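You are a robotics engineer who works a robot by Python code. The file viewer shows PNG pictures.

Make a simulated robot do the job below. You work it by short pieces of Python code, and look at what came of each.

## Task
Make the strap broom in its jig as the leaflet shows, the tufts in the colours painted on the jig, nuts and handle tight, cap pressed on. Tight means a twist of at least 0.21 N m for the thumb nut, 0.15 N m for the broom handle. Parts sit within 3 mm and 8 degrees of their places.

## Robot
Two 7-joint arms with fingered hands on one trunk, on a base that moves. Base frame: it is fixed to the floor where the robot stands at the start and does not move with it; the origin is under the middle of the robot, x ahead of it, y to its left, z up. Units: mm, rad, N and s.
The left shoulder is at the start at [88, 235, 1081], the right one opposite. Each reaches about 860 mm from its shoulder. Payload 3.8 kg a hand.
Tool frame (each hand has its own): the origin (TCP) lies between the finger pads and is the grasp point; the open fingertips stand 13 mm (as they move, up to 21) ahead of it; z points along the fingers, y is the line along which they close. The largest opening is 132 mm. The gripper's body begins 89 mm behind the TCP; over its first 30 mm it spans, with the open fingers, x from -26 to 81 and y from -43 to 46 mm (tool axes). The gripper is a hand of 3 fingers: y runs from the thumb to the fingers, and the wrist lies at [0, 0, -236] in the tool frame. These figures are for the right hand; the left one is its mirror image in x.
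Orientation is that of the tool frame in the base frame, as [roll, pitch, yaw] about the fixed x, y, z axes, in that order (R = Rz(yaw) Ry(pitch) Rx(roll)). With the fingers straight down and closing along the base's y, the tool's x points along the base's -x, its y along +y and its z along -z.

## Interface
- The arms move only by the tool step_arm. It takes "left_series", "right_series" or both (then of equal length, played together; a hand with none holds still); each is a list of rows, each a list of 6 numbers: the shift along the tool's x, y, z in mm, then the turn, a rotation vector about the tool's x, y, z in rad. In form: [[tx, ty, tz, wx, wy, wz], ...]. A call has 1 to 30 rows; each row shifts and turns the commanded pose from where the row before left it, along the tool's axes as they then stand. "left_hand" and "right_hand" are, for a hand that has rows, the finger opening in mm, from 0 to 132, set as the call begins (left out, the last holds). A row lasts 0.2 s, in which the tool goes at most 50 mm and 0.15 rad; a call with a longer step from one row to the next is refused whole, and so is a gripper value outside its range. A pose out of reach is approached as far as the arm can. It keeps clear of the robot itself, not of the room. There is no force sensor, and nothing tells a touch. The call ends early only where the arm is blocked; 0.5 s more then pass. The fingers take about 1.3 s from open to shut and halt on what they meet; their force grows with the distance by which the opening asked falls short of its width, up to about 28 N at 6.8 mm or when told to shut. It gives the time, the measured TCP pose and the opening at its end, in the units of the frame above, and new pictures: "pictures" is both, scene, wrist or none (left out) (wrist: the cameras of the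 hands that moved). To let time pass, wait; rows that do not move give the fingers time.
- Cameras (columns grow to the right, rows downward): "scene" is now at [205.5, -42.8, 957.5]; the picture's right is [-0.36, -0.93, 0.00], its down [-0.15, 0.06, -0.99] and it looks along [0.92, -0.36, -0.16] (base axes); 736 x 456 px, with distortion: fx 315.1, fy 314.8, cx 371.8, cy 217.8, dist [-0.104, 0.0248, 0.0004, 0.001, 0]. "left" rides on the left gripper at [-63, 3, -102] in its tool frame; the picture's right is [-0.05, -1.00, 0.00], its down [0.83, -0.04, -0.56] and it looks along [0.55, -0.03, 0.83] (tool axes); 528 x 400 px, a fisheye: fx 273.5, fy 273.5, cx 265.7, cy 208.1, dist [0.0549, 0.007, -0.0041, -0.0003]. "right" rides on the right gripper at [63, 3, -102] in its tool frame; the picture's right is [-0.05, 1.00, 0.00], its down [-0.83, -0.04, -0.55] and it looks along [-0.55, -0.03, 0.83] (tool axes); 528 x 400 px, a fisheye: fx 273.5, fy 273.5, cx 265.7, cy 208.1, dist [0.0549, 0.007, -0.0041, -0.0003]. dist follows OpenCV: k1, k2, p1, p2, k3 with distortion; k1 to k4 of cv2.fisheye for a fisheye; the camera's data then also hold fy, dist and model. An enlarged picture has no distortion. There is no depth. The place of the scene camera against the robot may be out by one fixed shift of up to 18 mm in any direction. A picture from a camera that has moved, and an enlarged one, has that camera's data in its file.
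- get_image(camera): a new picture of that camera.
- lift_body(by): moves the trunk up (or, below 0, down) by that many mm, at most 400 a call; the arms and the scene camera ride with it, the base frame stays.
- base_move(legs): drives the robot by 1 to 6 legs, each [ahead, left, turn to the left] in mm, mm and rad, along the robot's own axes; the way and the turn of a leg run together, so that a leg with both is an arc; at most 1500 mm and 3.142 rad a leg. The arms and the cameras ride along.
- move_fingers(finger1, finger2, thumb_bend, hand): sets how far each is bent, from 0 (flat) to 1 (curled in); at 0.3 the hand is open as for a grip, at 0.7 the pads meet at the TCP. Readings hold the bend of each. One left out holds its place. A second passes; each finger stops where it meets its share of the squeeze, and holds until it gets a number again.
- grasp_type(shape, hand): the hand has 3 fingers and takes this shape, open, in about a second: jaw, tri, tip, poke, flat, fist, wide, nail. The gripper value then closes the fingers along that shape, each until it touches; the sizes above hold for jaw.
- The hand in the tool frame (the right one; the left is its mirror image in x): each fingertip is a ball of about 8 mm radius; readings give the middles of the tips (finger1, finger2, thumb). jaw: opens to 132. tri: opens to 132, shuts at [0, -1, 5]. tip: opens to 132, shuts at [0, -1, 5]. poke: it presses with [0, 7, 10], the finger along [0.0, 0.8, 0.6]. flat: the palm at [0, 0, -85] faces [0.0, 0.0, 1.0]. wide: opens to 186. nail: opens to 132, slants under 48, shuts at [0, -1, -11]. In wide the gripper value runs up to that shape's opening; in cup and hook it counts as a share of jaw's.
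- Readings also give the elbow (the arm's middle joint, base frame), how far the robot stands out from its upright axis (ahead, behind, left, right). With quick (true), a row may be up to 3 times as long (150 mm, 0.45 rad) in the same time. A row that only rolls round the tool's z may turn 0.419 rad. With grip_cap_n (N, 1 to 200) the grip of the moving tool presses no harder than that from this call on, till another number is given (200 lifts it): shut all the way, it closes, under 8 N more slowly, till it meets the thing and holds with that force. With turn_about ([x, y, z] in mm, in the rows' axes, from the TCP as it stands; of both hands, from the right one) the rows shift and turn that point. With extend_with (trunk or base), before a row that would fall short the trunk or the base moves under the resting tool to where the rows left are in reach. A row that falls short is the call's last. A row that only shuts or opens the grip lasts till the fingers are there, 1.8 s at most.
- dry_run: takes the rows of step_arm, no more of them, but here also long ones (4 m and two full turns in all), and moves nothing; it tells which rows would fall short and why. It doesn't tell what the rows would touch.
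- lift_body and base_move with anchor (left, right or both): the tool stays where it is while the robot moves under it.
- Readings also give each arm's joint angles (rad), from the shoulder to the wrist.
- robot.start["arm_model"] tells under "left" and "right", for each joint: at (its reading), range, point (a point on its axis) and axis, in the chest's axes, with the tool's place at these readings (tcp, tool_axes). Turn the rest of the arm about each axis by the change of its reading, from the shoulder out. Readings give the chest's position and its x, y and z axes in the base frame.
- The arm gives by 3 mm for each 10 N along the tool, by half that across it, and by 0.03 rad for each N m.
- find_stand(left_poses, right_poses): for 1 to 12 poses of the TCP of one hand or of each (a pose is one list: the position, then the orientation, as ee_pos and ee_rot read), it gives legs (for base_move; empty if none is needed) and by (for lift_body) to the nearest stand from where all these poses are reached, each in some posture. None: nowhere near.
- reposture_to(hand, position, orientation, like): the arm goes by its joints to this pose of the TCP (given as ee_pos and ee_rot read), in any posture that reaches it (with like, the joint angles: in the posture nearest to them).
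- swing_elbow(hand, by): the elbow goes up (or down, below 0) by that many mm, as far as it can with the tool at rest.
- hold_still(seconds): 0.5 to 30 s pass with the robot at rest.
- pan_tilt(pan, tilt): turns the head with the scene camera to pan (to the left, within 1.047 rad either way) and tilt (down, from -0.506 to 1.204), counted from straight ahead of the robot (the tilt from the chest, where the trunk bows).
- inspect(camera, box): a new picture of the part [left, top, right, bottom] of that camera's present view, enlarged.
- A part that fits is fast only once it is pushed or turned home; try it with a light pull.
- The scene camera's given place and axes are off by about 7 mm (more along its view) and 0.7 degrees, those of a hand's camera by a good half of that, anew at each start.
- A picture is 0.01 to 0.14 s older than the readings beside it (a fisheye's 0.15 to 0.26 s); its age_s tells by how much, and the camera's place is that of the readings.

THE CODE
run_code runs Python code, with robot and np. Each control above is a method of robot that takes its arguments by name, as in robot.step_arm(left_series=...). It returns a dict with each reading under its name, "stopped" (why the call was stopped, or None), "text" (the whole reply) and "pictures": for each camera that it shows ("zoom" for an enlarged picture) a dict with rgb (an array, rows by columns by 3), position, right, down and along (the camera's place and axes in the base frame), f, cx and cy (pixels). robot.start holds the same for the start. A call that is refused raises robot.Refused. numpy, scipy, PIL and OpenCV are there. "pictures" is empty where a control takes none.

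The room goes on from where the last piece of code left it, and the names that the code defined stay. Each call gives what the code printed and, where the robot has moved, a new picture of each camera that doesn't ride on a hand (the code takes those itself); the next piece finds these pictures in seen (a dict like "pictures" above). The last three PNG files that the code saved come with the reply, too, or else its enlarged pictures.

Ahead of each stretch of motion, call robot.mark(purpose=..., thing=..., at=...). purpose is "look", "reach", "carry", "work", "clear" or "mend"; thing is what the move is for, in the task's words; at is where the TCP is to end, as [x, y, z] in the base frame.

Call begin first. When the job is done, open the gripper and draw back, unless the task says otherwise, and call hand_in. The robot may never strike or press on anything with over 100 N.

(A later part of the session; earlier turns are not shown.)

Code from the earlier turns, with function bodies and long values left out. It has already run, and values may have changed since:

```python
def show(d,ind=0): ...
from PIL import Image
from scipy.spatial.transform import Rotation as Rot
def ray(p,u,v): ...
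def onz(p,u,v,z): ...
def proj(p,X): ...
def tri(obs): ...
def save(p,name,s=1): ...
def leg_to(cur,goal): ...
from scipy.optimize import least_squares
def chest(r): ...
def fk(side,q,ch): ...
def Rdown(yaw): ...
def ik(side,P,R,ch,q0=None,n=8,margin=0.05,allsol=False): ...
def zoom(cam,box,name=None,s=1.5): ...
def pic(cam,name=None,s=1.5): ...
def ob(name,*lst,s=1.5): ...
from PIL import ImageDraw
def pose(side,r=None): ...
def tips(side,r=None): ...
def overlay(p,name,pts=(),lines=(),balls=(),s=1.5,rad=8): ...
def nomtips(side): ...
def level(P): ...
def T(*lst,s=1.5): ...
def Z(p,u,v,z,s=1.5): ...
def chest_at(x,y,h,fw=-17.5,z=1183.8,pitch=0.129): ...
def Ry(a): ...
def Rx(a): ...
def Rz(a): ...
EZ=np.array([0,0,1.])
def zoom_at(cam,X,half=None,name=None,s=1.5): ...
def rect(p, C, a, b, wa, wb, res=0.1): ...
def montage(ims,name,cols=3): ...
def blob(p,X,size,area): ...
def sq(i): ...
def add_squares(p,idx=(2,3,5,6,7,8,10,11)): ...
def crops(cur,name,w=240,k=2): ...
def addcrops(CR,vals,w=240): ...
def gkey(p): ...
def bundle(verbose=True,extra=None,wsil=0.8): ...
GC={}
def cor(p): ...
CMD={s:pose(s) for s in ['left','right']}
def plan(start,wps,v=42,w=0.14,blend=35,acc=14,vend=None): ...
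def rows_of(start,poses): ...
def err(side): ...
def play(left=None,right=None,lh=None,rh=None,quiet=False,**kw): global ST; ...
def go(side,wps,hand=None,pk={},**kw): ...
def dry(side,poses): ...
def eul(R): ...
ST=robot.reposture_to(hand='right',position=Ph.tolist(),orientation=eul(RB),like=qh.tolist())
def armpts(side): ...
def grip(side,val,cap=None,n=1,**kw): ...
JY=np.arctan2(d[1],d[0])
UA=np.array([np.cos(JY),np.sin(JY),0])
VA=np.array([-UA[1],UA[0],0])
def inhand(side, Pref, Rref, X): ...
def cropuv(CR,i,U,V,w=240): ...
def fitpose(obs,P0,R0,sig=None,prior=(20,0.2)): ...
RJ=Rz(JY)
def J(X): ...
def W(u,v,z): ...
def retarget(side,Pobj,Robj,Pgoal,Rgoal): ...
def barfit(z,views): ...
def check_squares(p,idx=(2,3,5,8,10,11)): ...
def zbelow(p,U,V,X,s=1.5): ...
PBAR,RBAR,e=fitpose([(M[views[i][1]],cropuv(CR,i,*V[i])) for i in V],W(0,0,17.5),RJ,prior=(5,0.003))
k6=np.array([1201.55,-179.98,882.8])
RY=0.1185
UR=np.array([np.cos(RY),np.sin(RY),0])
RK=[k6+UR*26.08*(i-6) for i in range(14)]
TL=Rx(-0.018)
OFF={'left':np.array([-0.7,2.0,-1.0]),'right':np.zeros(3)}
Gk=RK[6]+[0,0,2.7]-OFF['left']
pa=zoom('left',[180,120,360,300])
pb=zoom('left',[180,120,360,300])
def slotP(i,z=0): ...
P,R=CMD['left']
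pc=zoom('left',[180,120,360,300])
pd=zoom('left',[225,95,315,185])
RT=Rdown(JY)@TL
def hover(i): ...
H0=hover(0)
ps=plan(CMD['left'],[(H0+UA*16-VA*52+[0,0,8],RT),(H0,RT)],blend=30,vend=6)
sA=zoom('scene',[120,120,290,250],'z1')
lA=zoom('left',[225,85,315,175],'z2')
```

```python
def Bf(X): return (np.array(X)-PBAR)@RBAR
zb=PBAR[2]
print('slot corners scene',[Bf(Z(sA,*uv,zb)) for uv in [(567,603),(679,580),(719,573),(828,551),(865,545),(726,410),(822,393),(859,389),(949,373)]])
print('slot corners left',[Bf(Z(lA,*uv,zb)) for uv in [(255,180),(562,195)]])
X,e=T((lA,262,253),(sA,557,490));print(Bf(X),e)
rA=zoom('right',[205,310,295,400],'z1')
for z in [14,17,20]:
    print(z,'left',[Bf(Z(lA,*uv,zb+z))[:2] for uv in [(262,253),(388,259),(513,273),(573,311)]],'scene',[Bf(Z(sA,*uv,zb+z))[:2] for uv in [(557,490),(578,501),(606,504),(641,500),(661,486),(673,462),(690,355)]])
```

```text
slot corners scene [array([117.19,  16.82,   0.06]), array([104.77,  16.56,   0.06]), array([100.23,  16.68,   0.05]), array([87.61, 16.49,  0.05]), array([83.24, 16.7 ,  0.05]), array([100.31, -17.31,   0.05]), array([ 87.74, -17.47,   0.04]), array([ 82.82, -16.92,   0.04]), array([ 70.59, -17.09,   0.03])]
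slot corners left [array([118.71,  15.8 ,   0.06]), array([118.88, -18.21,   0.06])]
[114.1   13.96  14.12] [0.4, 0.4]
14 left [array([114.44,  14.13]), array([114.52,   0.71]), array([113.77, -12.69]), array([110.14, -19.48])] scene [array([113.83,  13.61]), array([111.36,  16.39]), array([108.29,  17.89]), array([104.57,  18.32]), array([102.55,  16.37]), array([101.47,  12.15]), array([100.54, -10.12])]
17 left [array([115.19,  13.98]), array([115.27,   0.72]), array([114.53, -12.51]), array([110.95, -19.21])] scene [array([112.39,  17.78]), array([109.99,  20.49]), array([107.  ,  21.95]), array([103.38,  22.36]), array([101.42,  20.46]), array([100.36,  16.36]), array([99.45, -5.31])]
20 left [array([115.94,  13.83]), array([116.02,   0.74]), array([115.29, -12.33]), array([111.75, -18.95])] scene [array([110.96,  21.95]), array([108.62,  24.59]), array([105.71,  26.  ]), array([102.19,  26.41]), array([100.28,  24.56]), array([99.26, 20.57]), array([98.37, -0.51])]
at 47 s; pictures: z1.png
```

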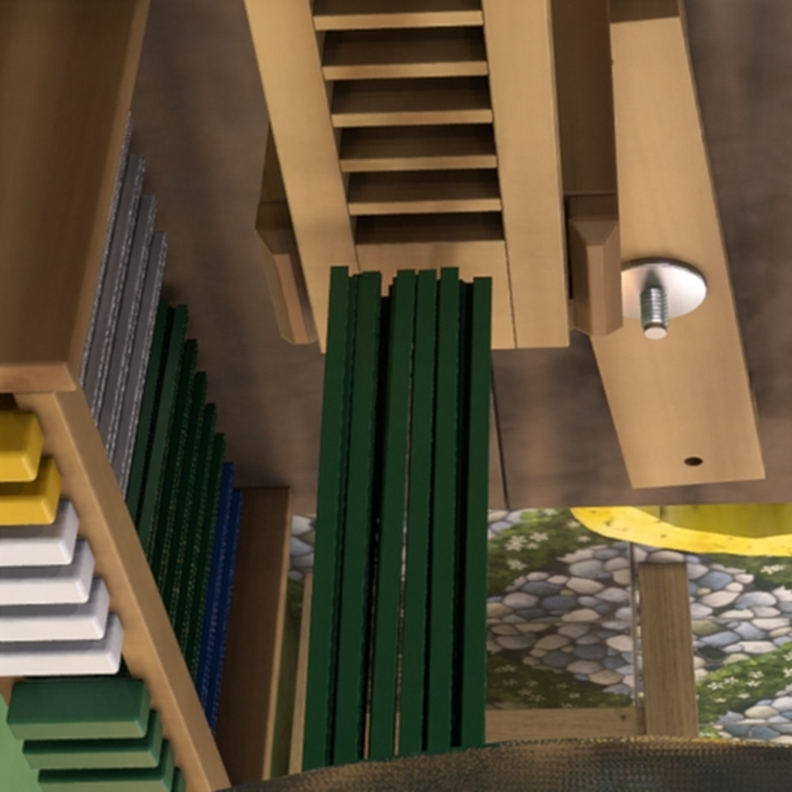

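```python
sB=zoom('scene',[90,0,230,90],'z1')
def onplane(p,U,V,P0,n,s=1.5):
    o,d=ray(cor(p),(U+.5)/s-.5,(V+.5)/s-.5);return o+d*((P0-o)@n)/(d@n)
im,Gd=rect(zoom('scene',[60,0,300,240]),slotP(0,60)+VA*14,-UA,-EZ,50,130,0.125)
im=Image.fromarray(im);d=ImageDraw.Draw(im)
for a in(-6.25,0,6.25): d.line([200+a*8,0,200+a*8,1040],fill=(255,0,255))
im2,Gd=rect(zoom('left',[200,80,340,220]),slotP(0,70)+UA*3,-VA,EZ,60,130,0.125)
im2=Image.fromarray(im2[::-1].copy());d=ImageDraw.Draw(im2)
for a in(-16.8,0,16.8): d.line([240+a*8,0,240+a*8,1040],fill=(255,0,255))
montage([im,im2],'z2')
```

```text
at 47 s; pictures: z1.png, z2.png
```

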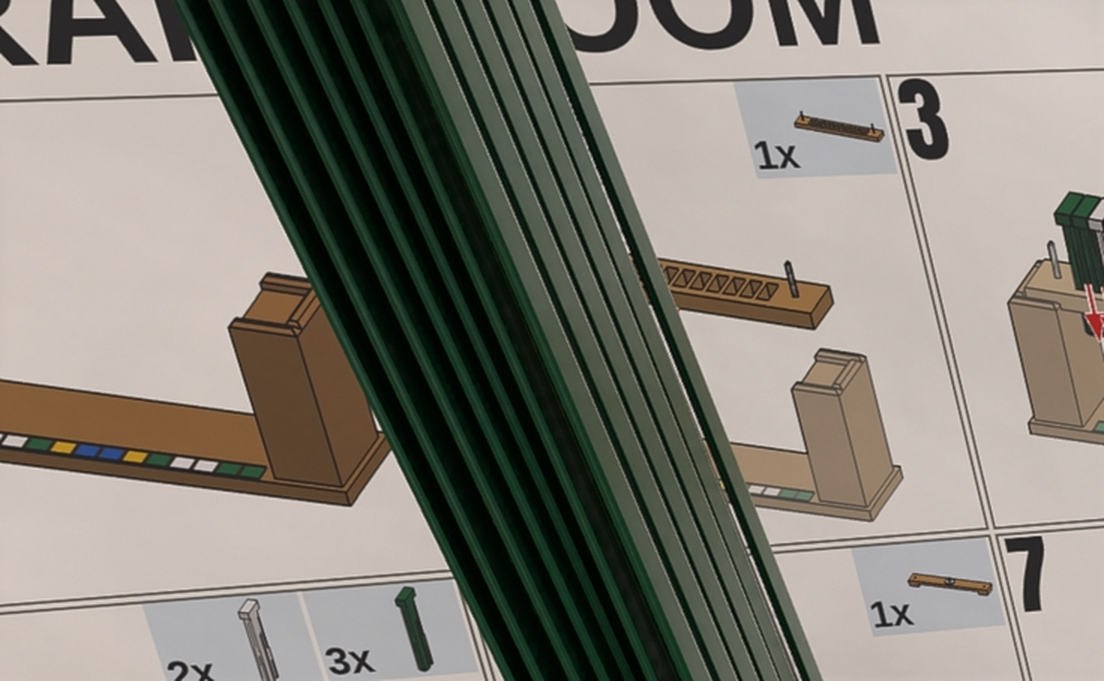

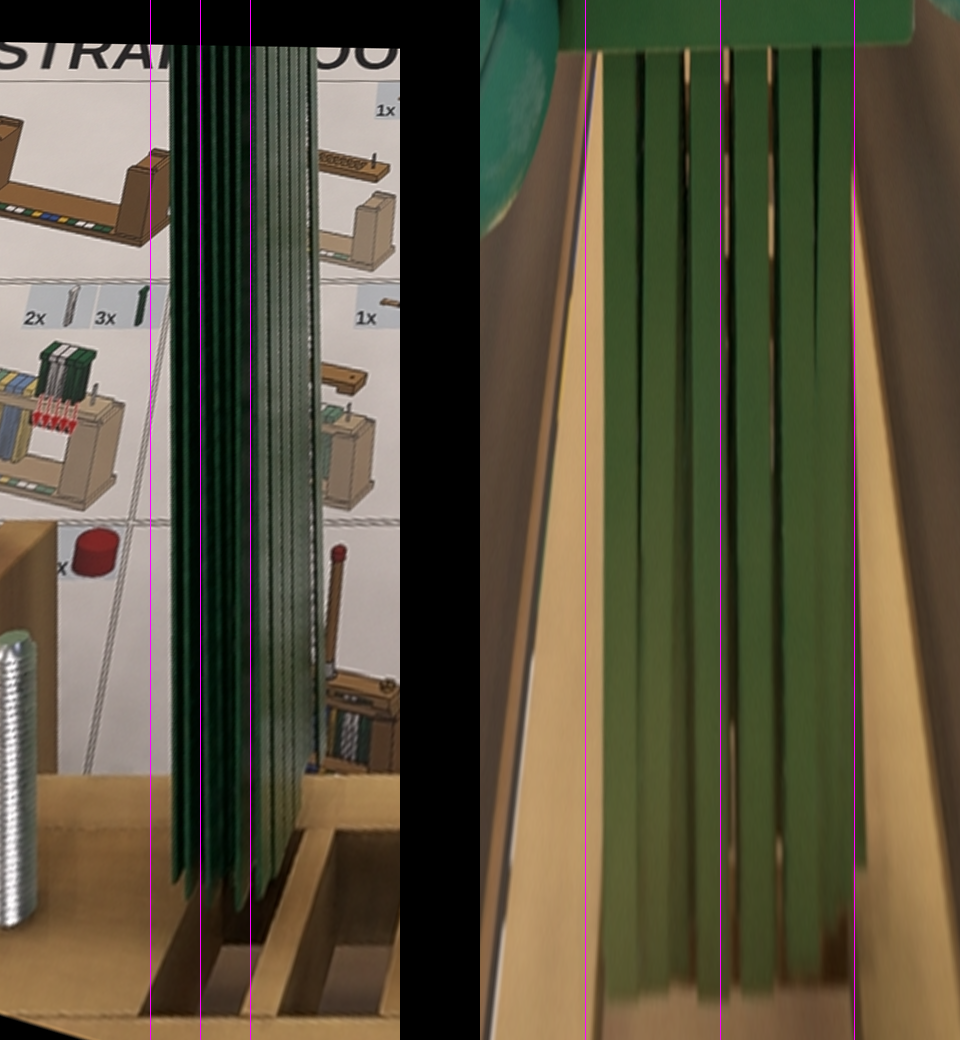

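```python
P,R=CMD['left'];P1=P+UA*3.0
play(left=[(P1+[0,0,-3]-UA*0.6,R),(P1+[0,0,-8],R),(P1+[0,0,-13],R),(P1+[0,0,-18],R),(P1+[0,0,-24],R)])
def front(i,v=15.6,zc=50,h=120,name=None):
    p=pic('scene');uv=proj(cor(p),[slotP(i,z)+VA*v+UA*a for z in(zc-h/2,zc+h/2) for a in(-25,25)])
    b=[max(uv[:,0].min(),0),max(uv[:,1].min(),0),min(uv[:,0].max(),736),min(uv[:,1].max(),456)]
    p=zoom('scene',b)
    im,Gd=rect(p,slotP(i,zc)+VA*v+UA*0.5,-UA,-EZ,50,h,0.125)
    im=Image.fromarray(im);d=ImageDraw.Draw(im)
    for a in(-6.25,6.25): d.line([200+a*8,0,200+a*8,h*8],fill=(255,0,255))
    return im,p
im,_=front(0,zc=35,h=90)
lB=zoom('left',[195,80,345,230])
montage([im,lB['rgb']],'z1')
```

```text
t 48.7 left [902.0, -70.7, 1017.6] err [-0.7  1.9 -1. ] [ 1.  2. -1.] open 32.1 q [ 1.67  0.67 -1.18  1.88 -1.44  1.65  1.57] elb [1193.  -12. 1227.]
at 49 s; pictures: scene, z1.png
```

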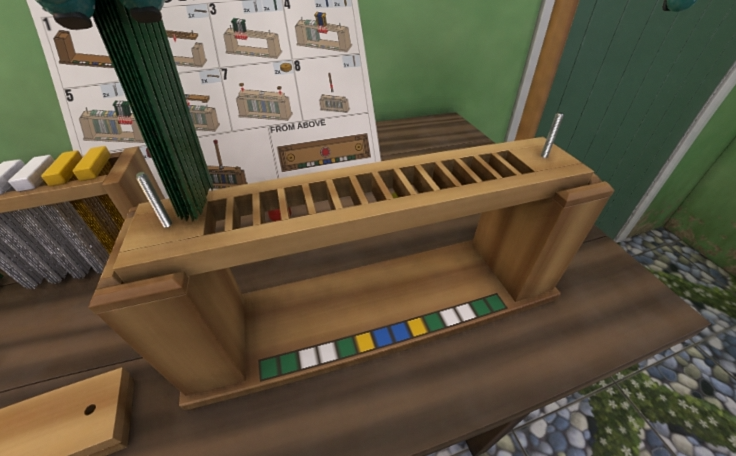

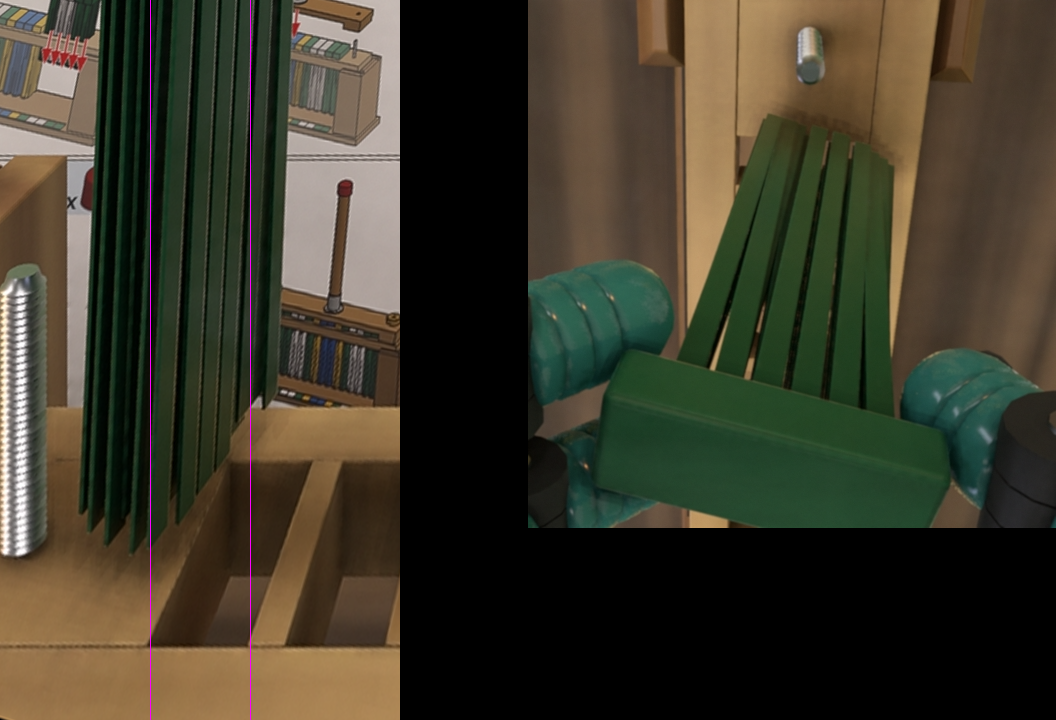

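```python
print(ST['left_fingertips'],ST['left_bend'])
p=pic('left','z1')
sC=zoom('scene',[30,0,230,130],'z2')
rC=zoom('right',[205,310,295,400],'z3')
```

```text
[[-12.0, 24.9, 5.0], [11.5, 23.1, 5.2], [0.1, -20.1, 2.3]] [0.6, 0.61, 0.62]
at 49 s; pictures: z1.png, z2.png, z3.png
```

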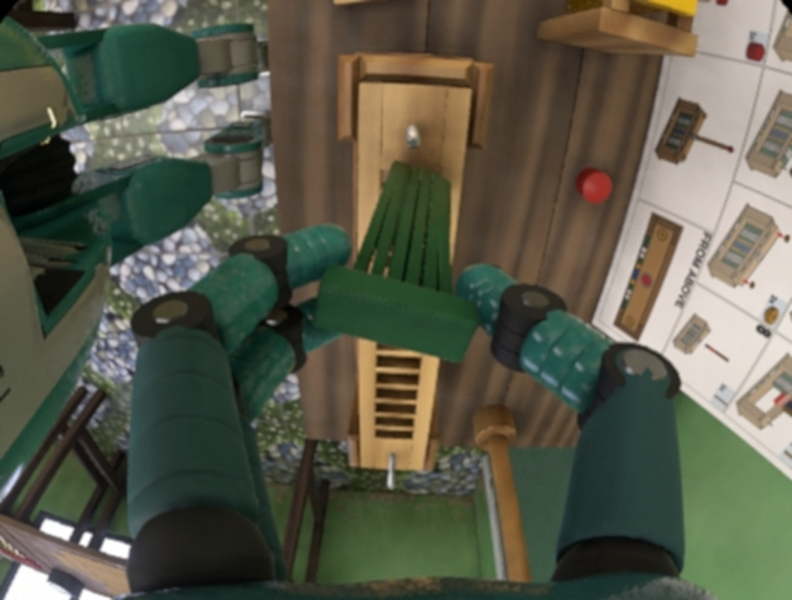

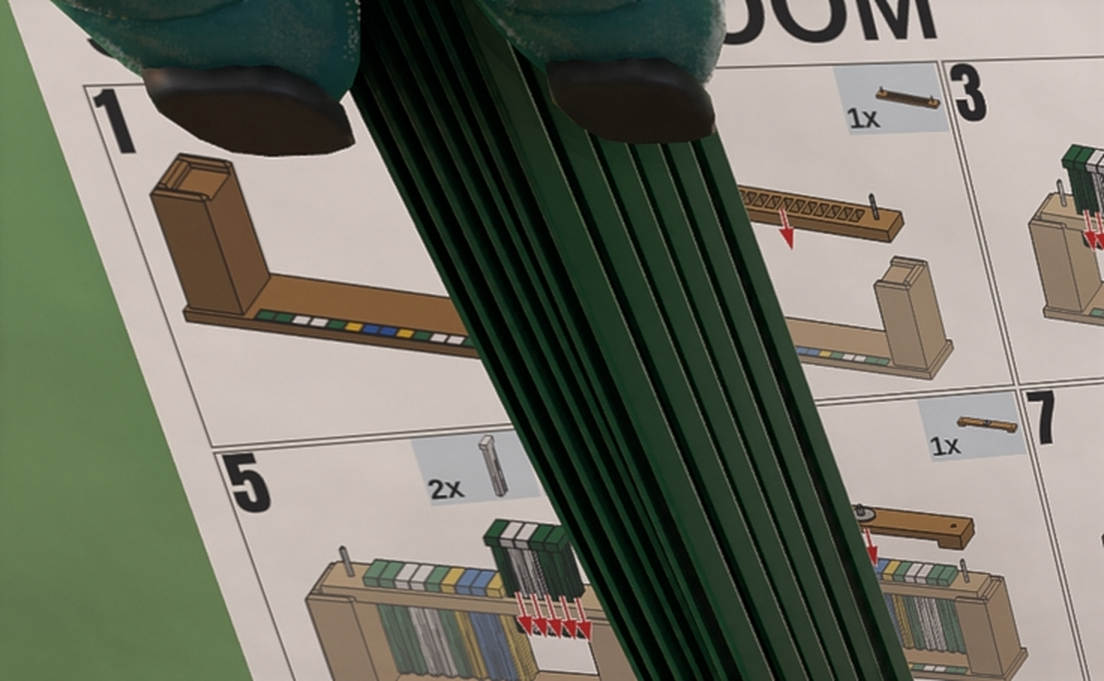

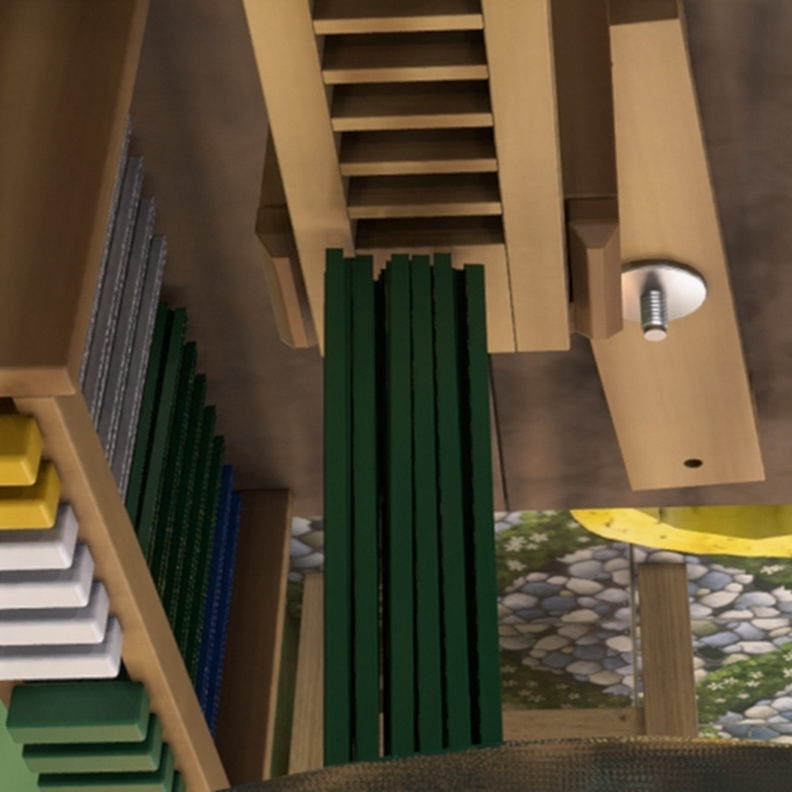

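```python
sD=zoom('scene',[140,150,262,240],'z1')
lC=zoom('left',[235,90,323,178],'z2')
lD=zoom('left',[205,150,325,270],'z3')
```

```text
at 49 s; pictures: z1.png, z2.png, z3.png
```

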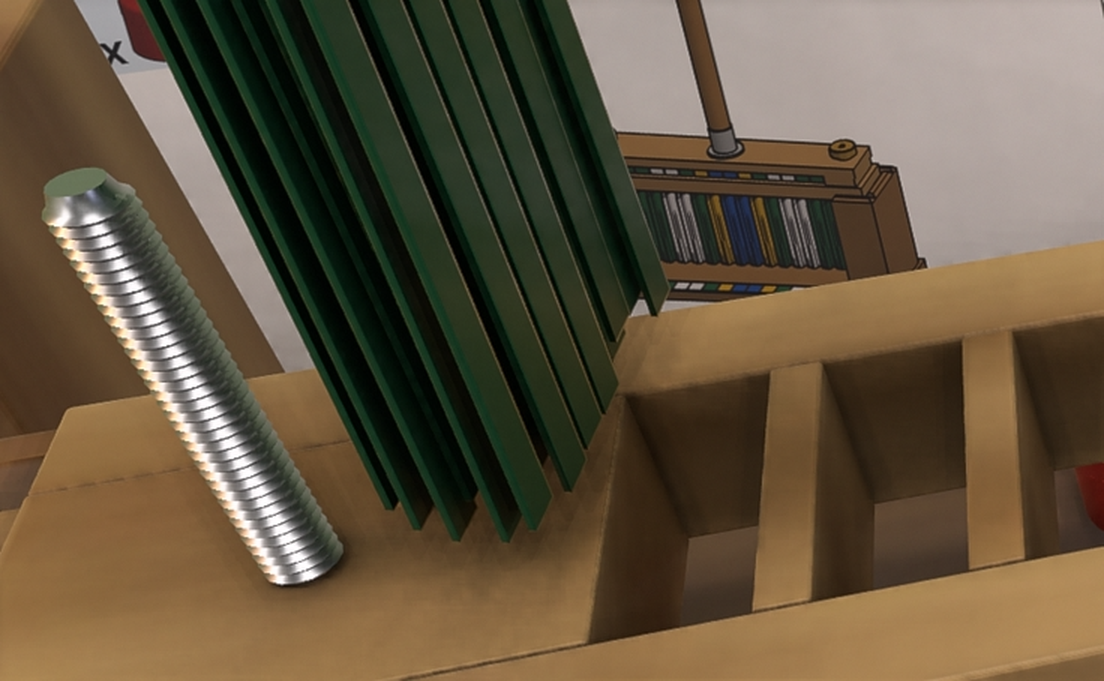

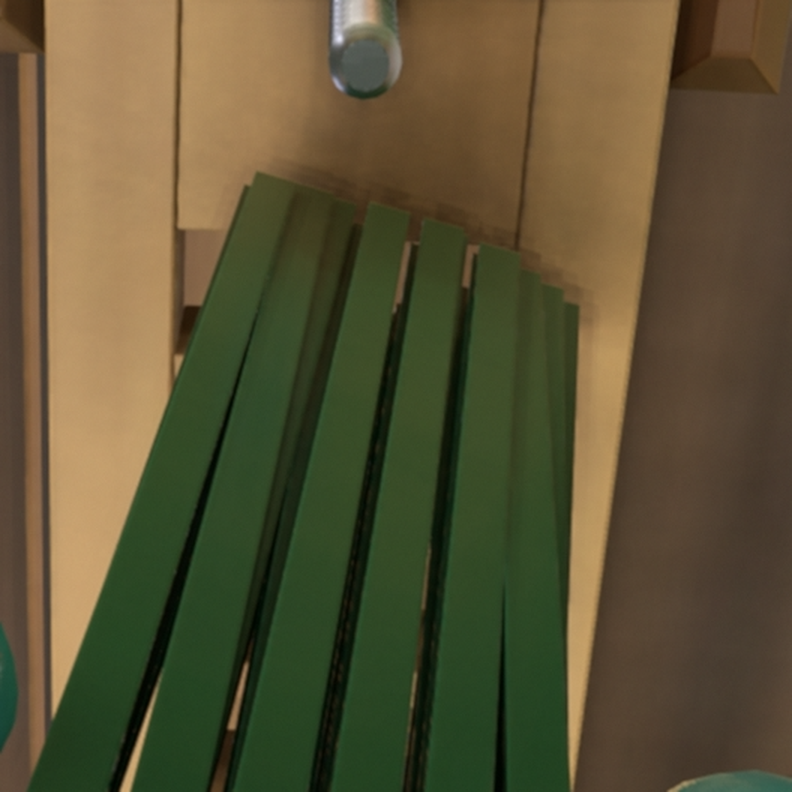

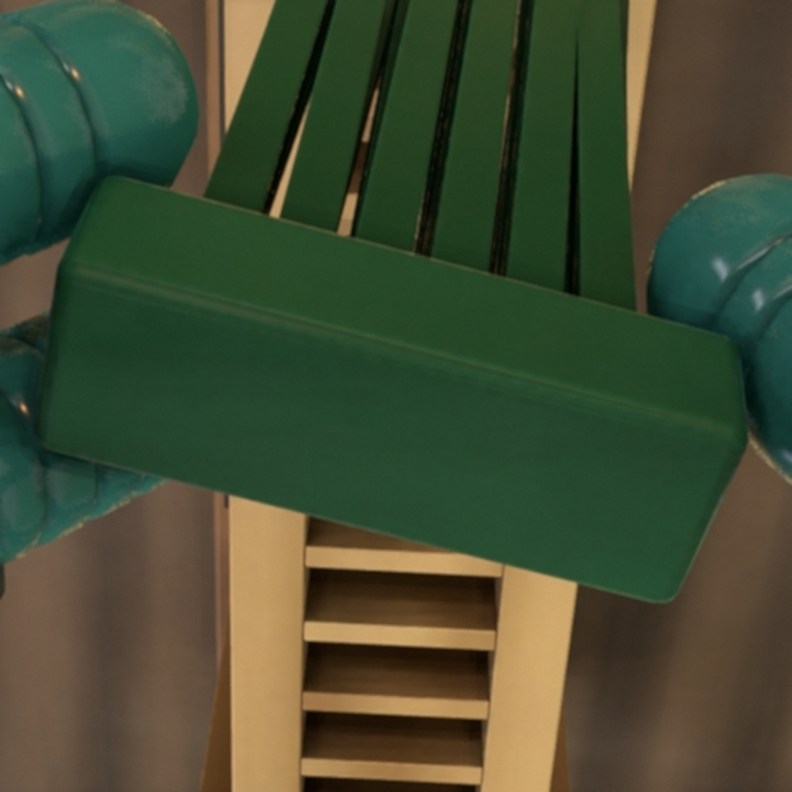

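```python
def lock(p,pts):
    """remove the reading noise of a hand picture: fit its pose to known points"""
    GC.pop(gkey(p),None)
    def f(x):
        GC[gkey(p)]=x*[.9,.9,.9,.002,.002,.002];e=[]
        for q,U,V,X in pts:
            o,d=ray(cor(q),(U+.5)/1.5-.5,(V+.5)/1.5-.5);e+=list(np.cross(X-o,d)/0.15)
        return np.r_[e,x]
    s=least_squares(f,np.zeros(6));f(s.x);return s.fun[:-6]*0.15,GC[gkey(p)]
def Bw(u,v,z): return PBAR+RBAR@np.array([u,v,z],float)
print('scene slot',[Bf(Z(sD,*uv,zb)) for uv in [(589,642),(753,611),(812,602),(624,394),(769,369),(821,362)]])
print(lock(lC,[(lC,178,228,Bw(117.2,16.8,0)),(lC,364,67,Bw(140,0,37.4)),(lD,304,547,Bw(110.75-17*9-6.3,16.8,0))][:2]))
X,e=T((lC,256,172),(sD,388,509));print('tip corner',Bf(X),e)
X2,e=T((lC,579,304),(sD,668,288));print('tip far corner',Bf(X2),e)
# head corners (sharp-corner estimates)
uv=lambda U,V,p=lD:(p,(U+.5)/1.5-.5,(V+.5)/1.5-.5)
ob_=[((7.75,22.1,0),uv(58,270)),((7.75,-22.1,0),uv(752,438)),((-7.75,22.1,0),uv(35,447)),((-7.75,-22.1,0),uv(673,606)),((7.75,22.1,-11),uv(108,173)),((7.75,-22.1,-11),uv(738,337))]
for L in [128,132]:
    Pt,Rt,e=fitpose(ob_+[((5.2,14.6,-L),uv(256,172,lC)),((5.2,14.6,-L),uv(388,509,sD))],Bw(110,0,135),RJ,prior=(50,1))
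    print(L,Bf(Pt),Rot.from_matrix(RJ.T@Rt).as_rotvec()*1000,e,Bf(Pt+Rt@[0,0,-L]))
print(Bf(CMD['left'][0]))
```

```text
scene slot [array([117.1 ,  16.62,   0.06]), array([104.65,  16.68,   0.06]), array([100.07,  16.98,   0.05]), array([117.34, -17.44,   0.05]), array([104.82, -17.5 ,   0.05]), array([100.24, -17.21,   0.05])]
(array([-0.03,  0.01,  0.01, -0.03, -0.05,  0.01]), array([-2.32,  1.25,  0.54, -0.  , -0.  , -0.  ]))
tip corner [127.02   9.63  12.19] [1.4, 1.4]
tip far corner [112.75 -23.55   6.16] [0.8, 0.8]
128 [109.48   4.   139.63] [ -52.87  -80.04 -199.82] [0.3 0.1 0.3 0.2 0.4 0.2 1.5 1.4] [119.03  -3.71  12.22]
132 [111.18   4.   142.32] [ -55.37  -65.76 -199.39] [0.5 0.7 0.9 0.7 0.9 0.8 1.8 1.7] [119.13  -4.09  10.8 ]
[113.8   -3.03 126.  ]
at 49 s; pictures: none, as the robot has not moved
```

```python
robot.mark(purpose='mend',thing='green tuft',at=[float(x) for x in slotP(0,125)])
Rt=RJ@Rot.from_rotvec([-.056,-.062,-.200]).as_matrix()
def slotC(i,z=0): return Bw(110.9-17*i+ (-0.0),-0.3,z)
a=retarget('left',Bw(119.1,-4.0,9.5),Rt,slotC(0,8),RJ)
go('left',[a],pk=dict(v=20,w=0.05,acc=10))
def zoomX(cam,Xs,pad=4):
    p=pic(cam);uv=proj(cor(p),Xs);H,W_=p['rgb'].shape[:2]
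    b=np.array([uv[:,0].min()-pad,uv[:,1].min()-pad,uv[:,0].max()+pad,uv[:,1].max()+pad])
    b=np.clip(b,0,[W_,H,W_,H]);return zoom(cam,b)
def lines(im,xs=(),ys=(),col=(255,0,255),dash=True):
    im=Image.fromarray(np.ascontiguousarray(im)) if isinstance(im,np.ndarray) else im;d=ImageDraw.Draw(im)
    for x in xs:
        for y in range(0,im.height,16): d.line([x,y,x,y+(8 if dash else 16)],fill=col)
    for y in ys:
        for x in range(0,im.width,16): d.line([x,y,x+(8 if dash else 16),y],fill=col)
    return im
def views3(i,zt,name='z1',h=90):
    C=slotC(i)
    ps=zoomX('scene',[C+VA*15.6+UA*a+EZ*z for a in(-20,20) for z in(-8,h-8)])
    a,_=rect(ps,C+VA*15.6+EZ*(h/2-8),-UA,-EZ,36,h,0.125);a=lines(a,xs=[144-50,144+50],ys=[(h-8)*8])
    pr=zoomX('right',[C-UA*5.2+VA*a+EZ*z for a in(-25,25) for z in(-8,h-8)])
    b,_=rect(pr,C-UA*5.2+EZ*(h/2-8),-VA,-EZ,46,h,0.125);b=lines(b,xs=[184-135,184+135],ys=[(h-8)*8])
    pl=zoomX('left',[C+UA*u+VA*v for u in(-20,20) for v in(-28,28)])
    c,_=rect(pl,C,-VA,-UA,46,36,0.1);c=lines(c,xs=[230-169,230+169],ys=[180-62.5,180+62.5])
    d,_=rect(pl,C+EZ*zt,-VA,-UA,46,36,0.1);d=lines(d,xs=[230-156,230+156],ys=[180-52],col=(0,255,255))
    Wd=Image.new('RGB',(288+368+460,h*8 if h>=90 else 720));Wd.paste(a,(0,0));Wd.paste(b,(288,0));Wd.paste(c,(656,0));Wd.paste(d,(656,360));Wd.save(name+'.png')
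    return ps,pr,pl
vs=views3(0,9)
```

```text
t 50.2 left [901.2, -75.7, 1016.3] err [-1.4  0.1 -0.7] [ 3. -2.  0.] open 26.9 q [ 1.64  0.7  -1.15  1.86 -1.41  1.6   1.71] elb [1209.  -12. 1219.]
at 50 s; pictures: scene, z1.png
```

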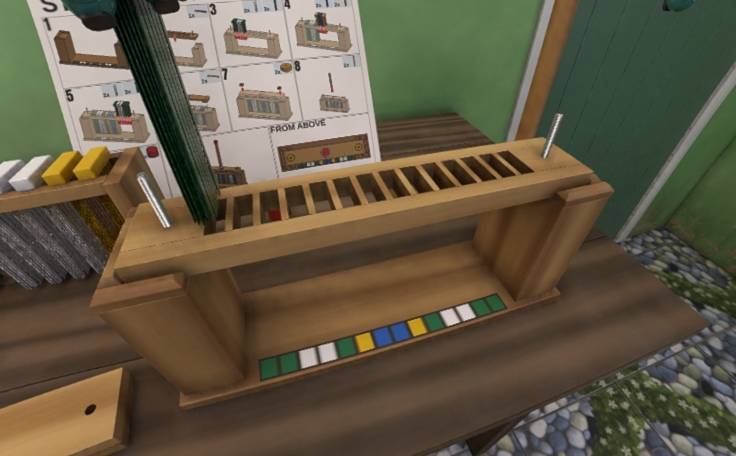

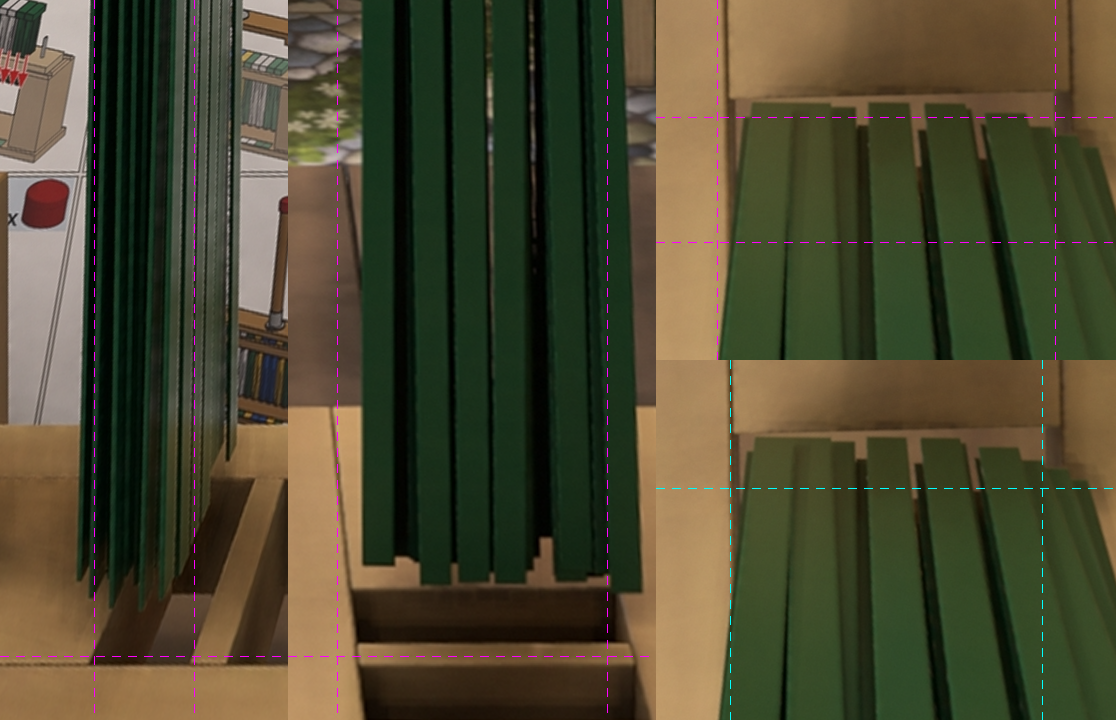

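```python
Rt=RJ@Rot.from_rotvec([0,-.024,0]).as_matrix()
a=retarget('left',slotC(0,8)+UA*2.2-VA*0.7,Rt,slotC(0,3),RJ)
go('left',[a],pk=dict(v=10,w=0.05,acc=4))
vs=views3(0,4)
```

```text
t 50.9 left [902.5, -73.3, 1010.8] err [-0.6  1.7 -1.2] [ 4. -2. -0.] open 26.4 q [ 1.61  0.71 -1.15  1.88 -1.42  1.58  1.71] elb [1210.   -8. 1214.]
at 51 s; pictures: scene, z1.png
```

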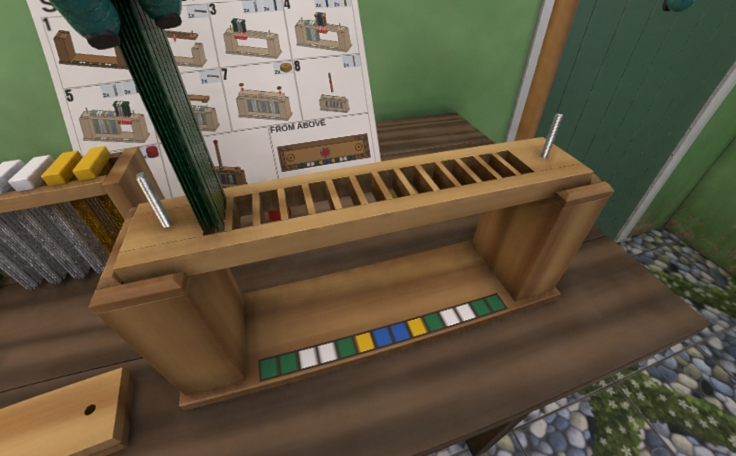

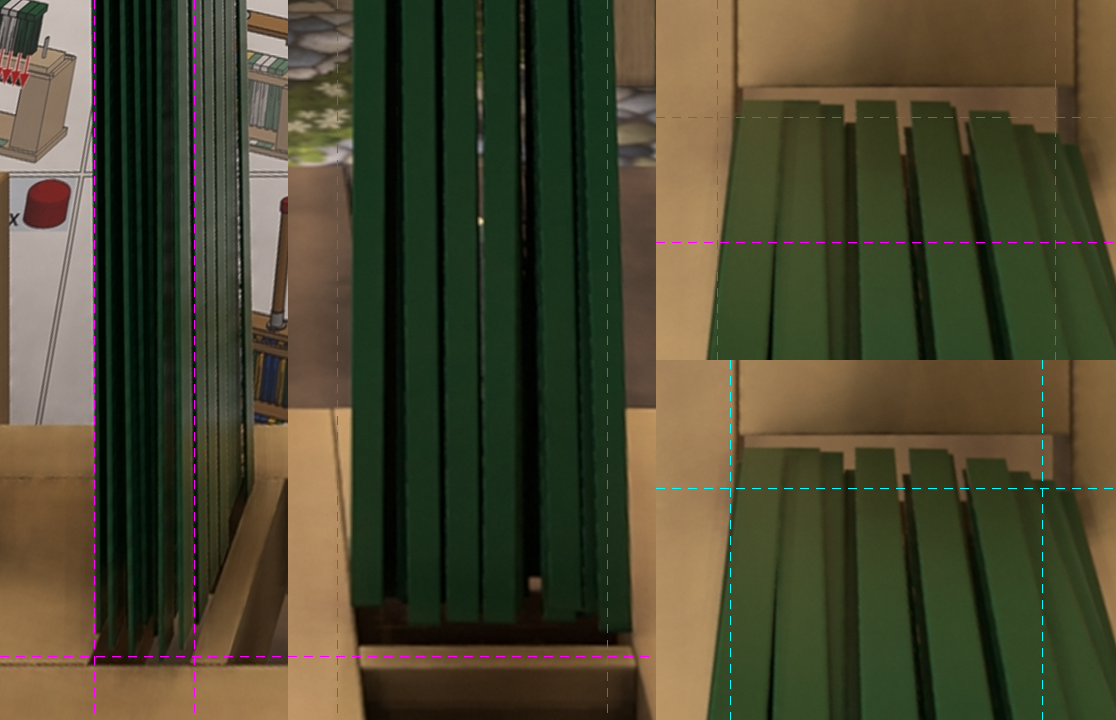

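```python
P,R=CMD['left'];P1=P-VA*0.6
la=zoom('left',[195,80,345,230])
play(left=[(P1+[0,0,-1.5],R),(P1+[0,0,-4],R),(P1+[0,0,-6],R),(P1+[0,0,-8],R)])
vs=views3(0,0)
lb=zoom('left',[195,80,345,230]);montage([la['rgb'],lb['rgb']],'z2')
```

```text
t 51.9 left [901.7, -74.5, 1002.5] err [-1.5  1.1 -1.5] [ 3. -1.  1.] open 26.4 q [ 1.6   0.71 -1.16  1.88 -1.44  1.57  1.71] elb [1214.   -9. 1208.]
at 52 s; pictures: scene, z1.png, z2.png
```

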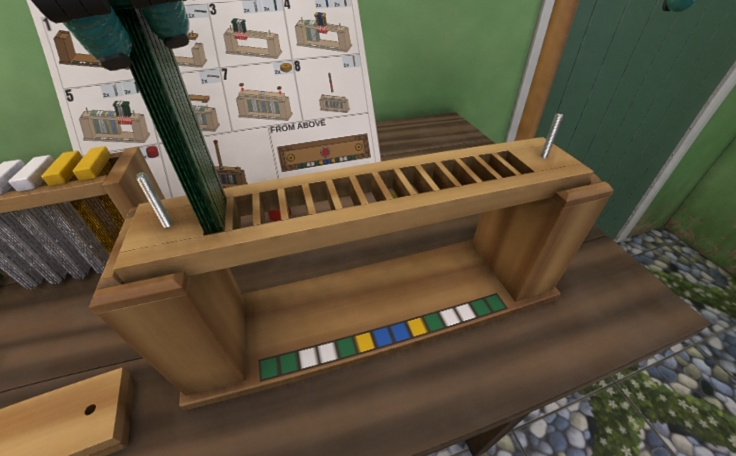

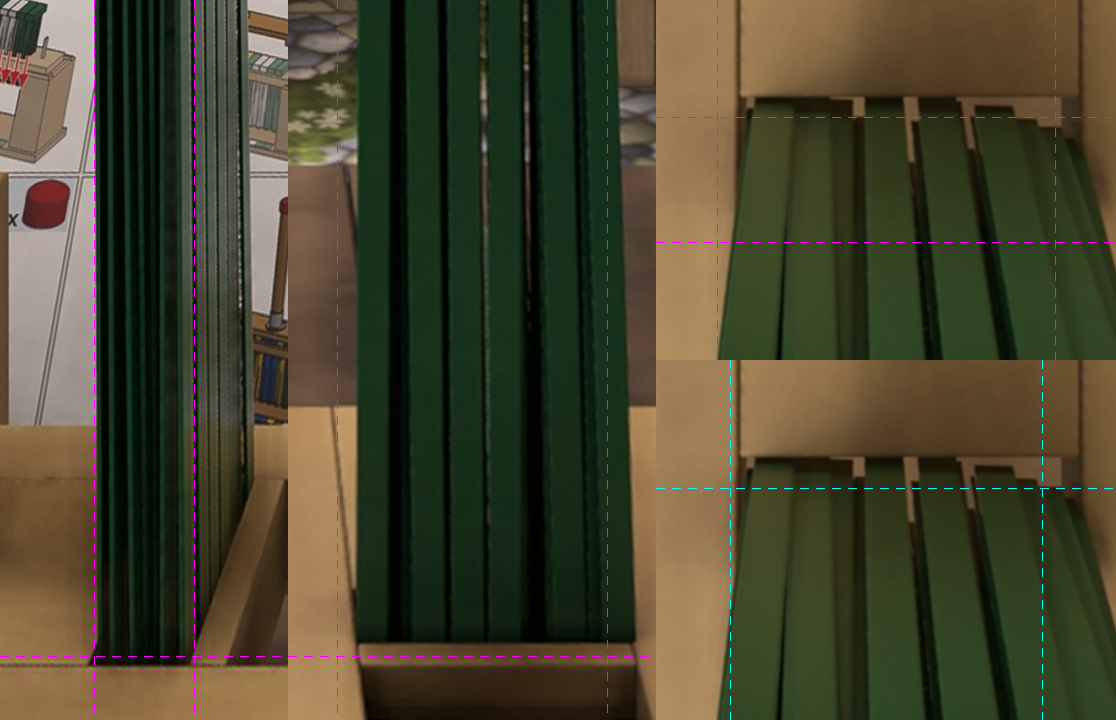

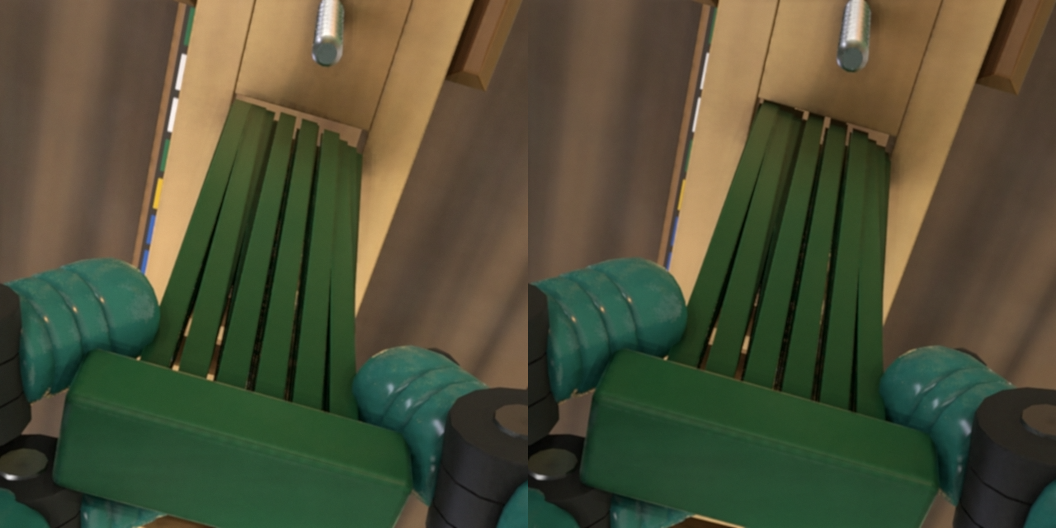

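```python
robot.mark(purpose='carry',thing='green tuft',at=[float(x) for x in slotP(0,16)])
P,R=CMD['left']
go('left',[(P+[0,0,-95],R)],pk=dict(v=22,acc=7,vend=5))
la=zoom('left',[175,80,365,270])
grip('left',58,n=2)
lb=zoom('left',[175,80,365,270]);montage([la['rgb'],lb['rgb']],'z2')
```

```text
t 53.7 left [902.6, -74.9, 909.6] err [-0.6  0.7  0.6] [ 2. -1. -0.] open 26.4 q [ 1.46  0.66 -1.27  1.88 -1.62  1.45  1.69] elb [1213.   -5. 1154.]
t 55.3 left [902.8, -74.7, 909.2] err [-0.4  0.9  0.2] [ 3. -1. -0.] open 58.2 q [ 1.46  0.66 -1.27  1.88 -1.62  1.45  1.69] elb [1213.   -5. 1154.]
at 55 s; pictures: scene, z2.png
```

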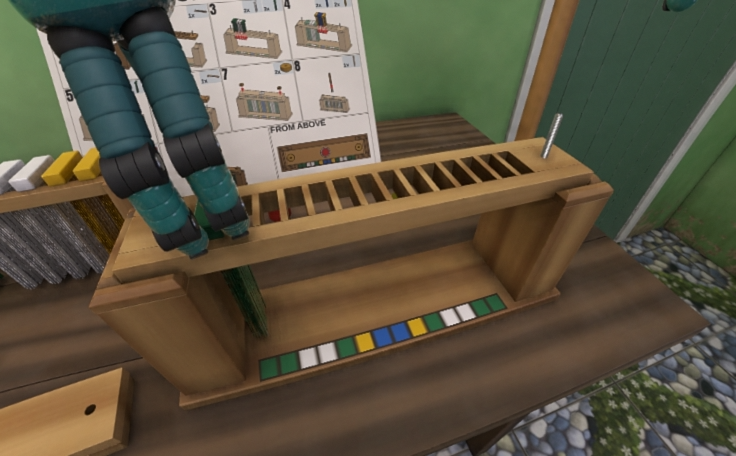

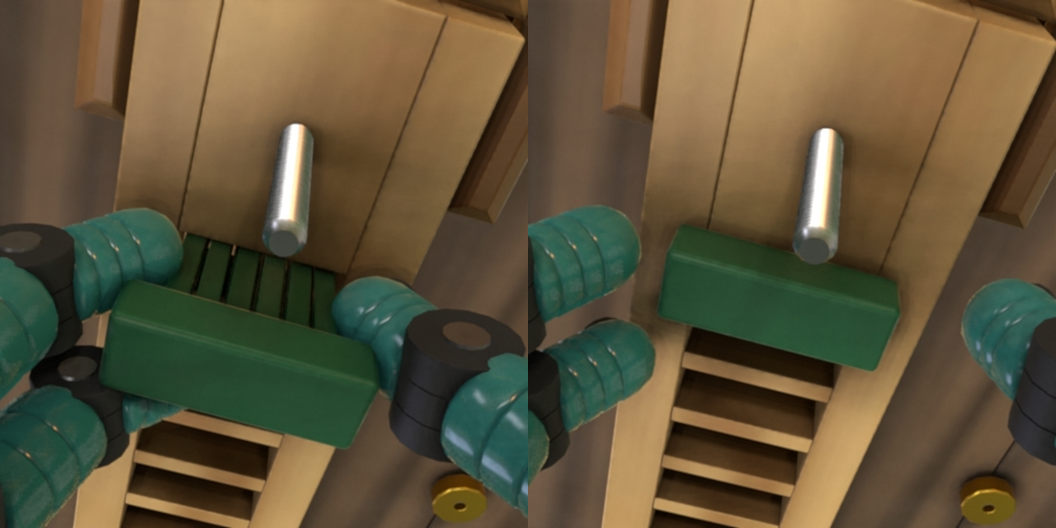

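```python
def toolcam(side):
    p=pic(side);P,R=pose(side);A=np.array([p['right'],p['down'],p['along']],float).T
    return R.T@(np.array(p['position'])-P),R.T@A
tc=toolcam('left');print(tc)
TCAM={'left':tc,'right':toolcam('right')}
def aspose(p,P,R):
    """picture with its camera placed as if the tool were exactly at P,R"""
    c,A=TCAM[p['cam']];q=dict(p);q['position']=P+R@c;q['right'],q['down'],q['along']=(R@A).T;return q
def intool(p): return aspose(p,np.zeros(3),np.eye(3))
HW,HL=7.75,22.1
for p,cs in [(pa,[(132,172),(399,187),(132,246),(386,262)]),(pc,[(131,175),(397,190),(131,247),(384,264)])]:
    q=intool(p)
    P_,R_,e=fitpose([(m,(q,*c)) for m,c in zip([(-HW,HL,0),(-HW,-HL,0),(HW,HL,0),(HW,-HL,0)],cs)],np.array([0,0,2.]),TL.T,prior=(20,0.003))
    print(P_,Rot.from_matrix(R_).as_rotvec(),e)
print(Gk,RK[6])
X,e=T((lA,262,253),(sA,557,490));print(Bf(H0),Bf(X))
```

```text
(array([ -64.7 ,    5.25, -101.98]), array([[-0.05,  0.83,  0.55],
       [-1.  , -0.04, -0.03],
       [-0.  , -0.56,  0.83]]))
[-0.9   2.27  2.69] [ 0.02 -0.    0.  ] [0.3 0.4 0.7 0.2]
[-0.26  2.49  2.99] [ 0.02 -0.    0.  ] [0.4 0.5 0.9 0.2]
[1202.25 -181.98  886.5 ] [1201.55 -179.98  882.8 ]
[110.79  -3.04 150.  ] [114.1   13.96  14.12]
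at 55 s; pictures: none, as the robot has not moved
```

```python
RKo=np.array([1.0,0.35,3.2]);RR=Rdown(RY)@TL
COL={0:'yellow',1:'yellow',2:'white',3:'white',4:'white',5:'white',12:'blue',13:'blue'}
def col(k): return COL.get(k,'green')
def headview(name='z1',z=2.6):
    p=zoom('left',[195,130,345,280]);q=intool(p)
    im,_=rect(q,np.array([0,0,z]),np.array([0,-1.,0]),np.array([1.,0,0]),70,40,0.1)
    im=lines(im,xs=[350-221,350+221],ys=[200-77,200+77]);
    if name: im.save(name+'.png')
    return im,q
def fetch(k):
    G=RK[k]+RKo;P,R=CMD['left']
    robot.mark(purpose='reach',thing=col(k)+' tuft',at=[float(x) for x in G])
    up=P.copy();up[2]=962
    go('left',[(up,R),(np.array([G[0],G[1],955]),RR),(G+[0,0,16],RR),(G,RR)],hand=54,pk=dict(v=45,acc=13,vend=3,blend=[28,32,4]))
fetch(7)
im,q=headview()
```

```text
t 58.4 left [1229.1, -174.0, 884.9] err [ 0.7  2.5 -1.1] [ 1. -3. -2.] open 53.8 q [ 1.27  1.15 -1.22  1.49 -1.6   1.42  0.61] elb [1341.   89. 1170.]
at 58 s; pictures: scene, z1.png
```

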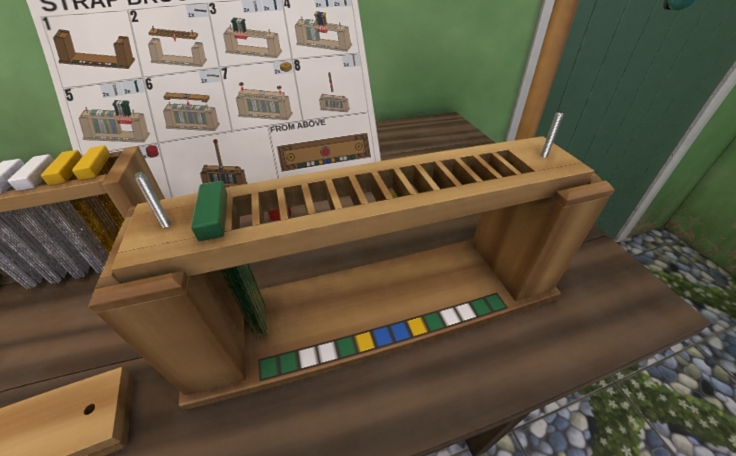

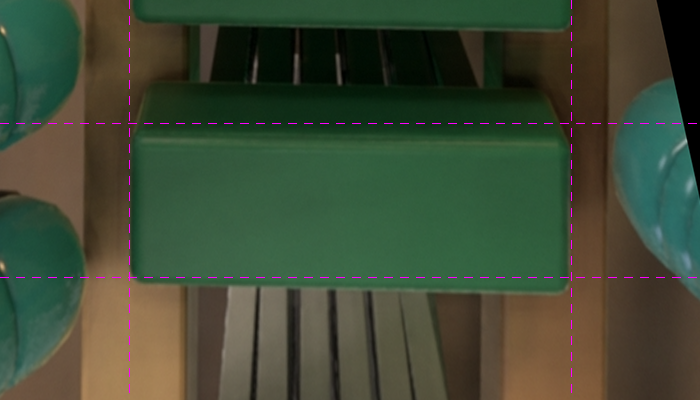

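```python
def headview(name='z1',z=2.6):
    p=zoom('left',[195,130,345,280]);q=intool(p)
    im,_=rect(q,np.array([0,0,z]),TL.T@np.array([0,-1.,0]),np.array([1.,0,0]),70,40,0.1)
    im=lines(im,xs=[350-221,350+221],ys=[200-77,200+77]);
    if name: im.save(name+'.png')
    return im,q
HO=np.array([1.7,-0.3,141.0])
def carry(k,i,dx=0,dy=0):
    P,R=CMD['left'];P=P+R@np.array([dx,dy,0])
    play(left=[(P,R)],lh=0,grip_cap_n=8,quiet=True);print('open',ST['left_opening'])
    if not 37<ST['left_opening']<44: raise RuntimeError('grip')
    H=slotC(i)+RJ@HO
    robot.mark(purpose='carry',thing=col(k)+' tuft',at=[float(x) for x in slotC(i,16)])
    top=np.array([P[0],P[1],1062.]);via=H+UA*(14 if i<3 else 25)-VA*50;via[2]=1056
    w=[(P+[0,0,12],R),(top,R),(via,RT),(H+[0,0,16],RT),(H,RT)] if i<5 else [(P+[0,0,12],R),(top,R),(H+[0,0,20]+UA*3-VA*2,RT),(H,RT)]
    go('left',w,pk=dict(v=42,acc=10,vend=3,blend=[0,22,25,8] if i<5 else [0,22,10]))
carry(7,1,dx=1.0)
vs=views3(1,5);im,q=headview('z2')
```

```text
open 44.6
Traceback (most recent call last):
  File "code55", line 18, in <module>
    carry(7,1,dx=1.0)
    ~~~~~^^^^^^^^^^^^
  File "code55", line 12, in carry
    if not 37<ST['left_opening']<44: raise RuntimeError('grip')
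                                     ^^^^^^^^^^^^^^^^^^^^^^^^^^
RuntimeError: grip
at 59 s; pictures: scene
```

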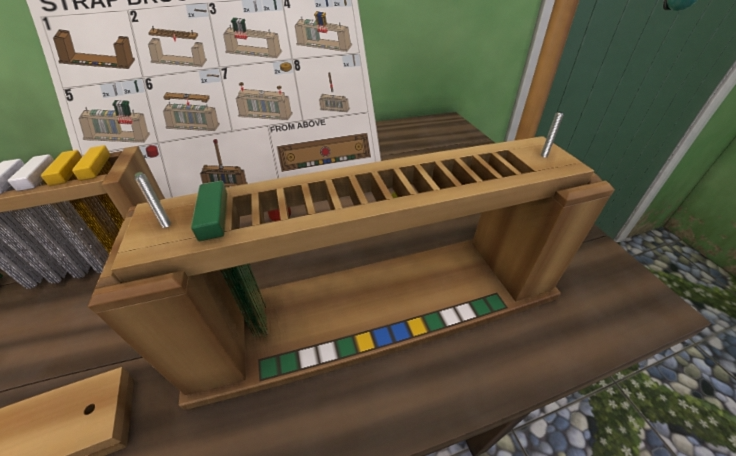

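```python
r=robot.get_image(camera='left');print({k:r.get(k) for k in ['t','left_opening','left_fingertips','left_bend']})
im,q=headview('z1')
```

```text
{'t': None, 'left_opening': None, 'left_fingertips': None, 'left_bend': None}
at 59 s; pictures: z1.png
```

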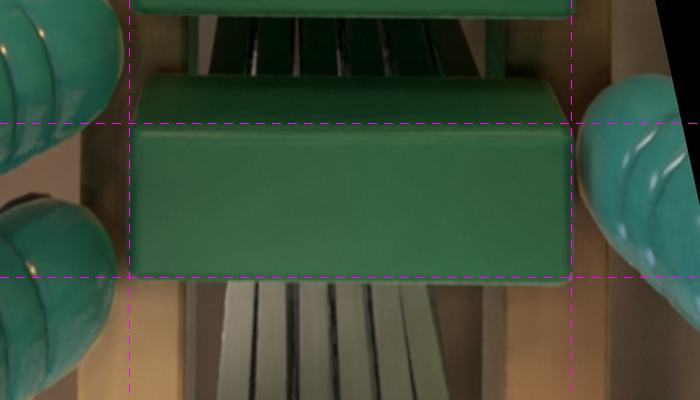

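```python
P,R=CMD['left']
play(left=[(P+[0,0,0.7],R)]*3,lh=0,grip_cap_n=8);print(ST['left_fingertips'])
im,q=headview('z1')
```

```text
t 59.8 left [1228.5, -174.6, 885.1] err [ 1.   2.1 -1.6] [ 3. -5. -2.] open 41.4 q [ 1.27  1.15 -1.22  1.49 -1.6   1.42  0.62] elb [1341.   89. 1170.]
[[-12.6, 28.7, 5.5], [11.9, 28.6, 4.3], [-0.4, -28.5, 3.0]]
at 60 s; pictures: scene, z1.png
```

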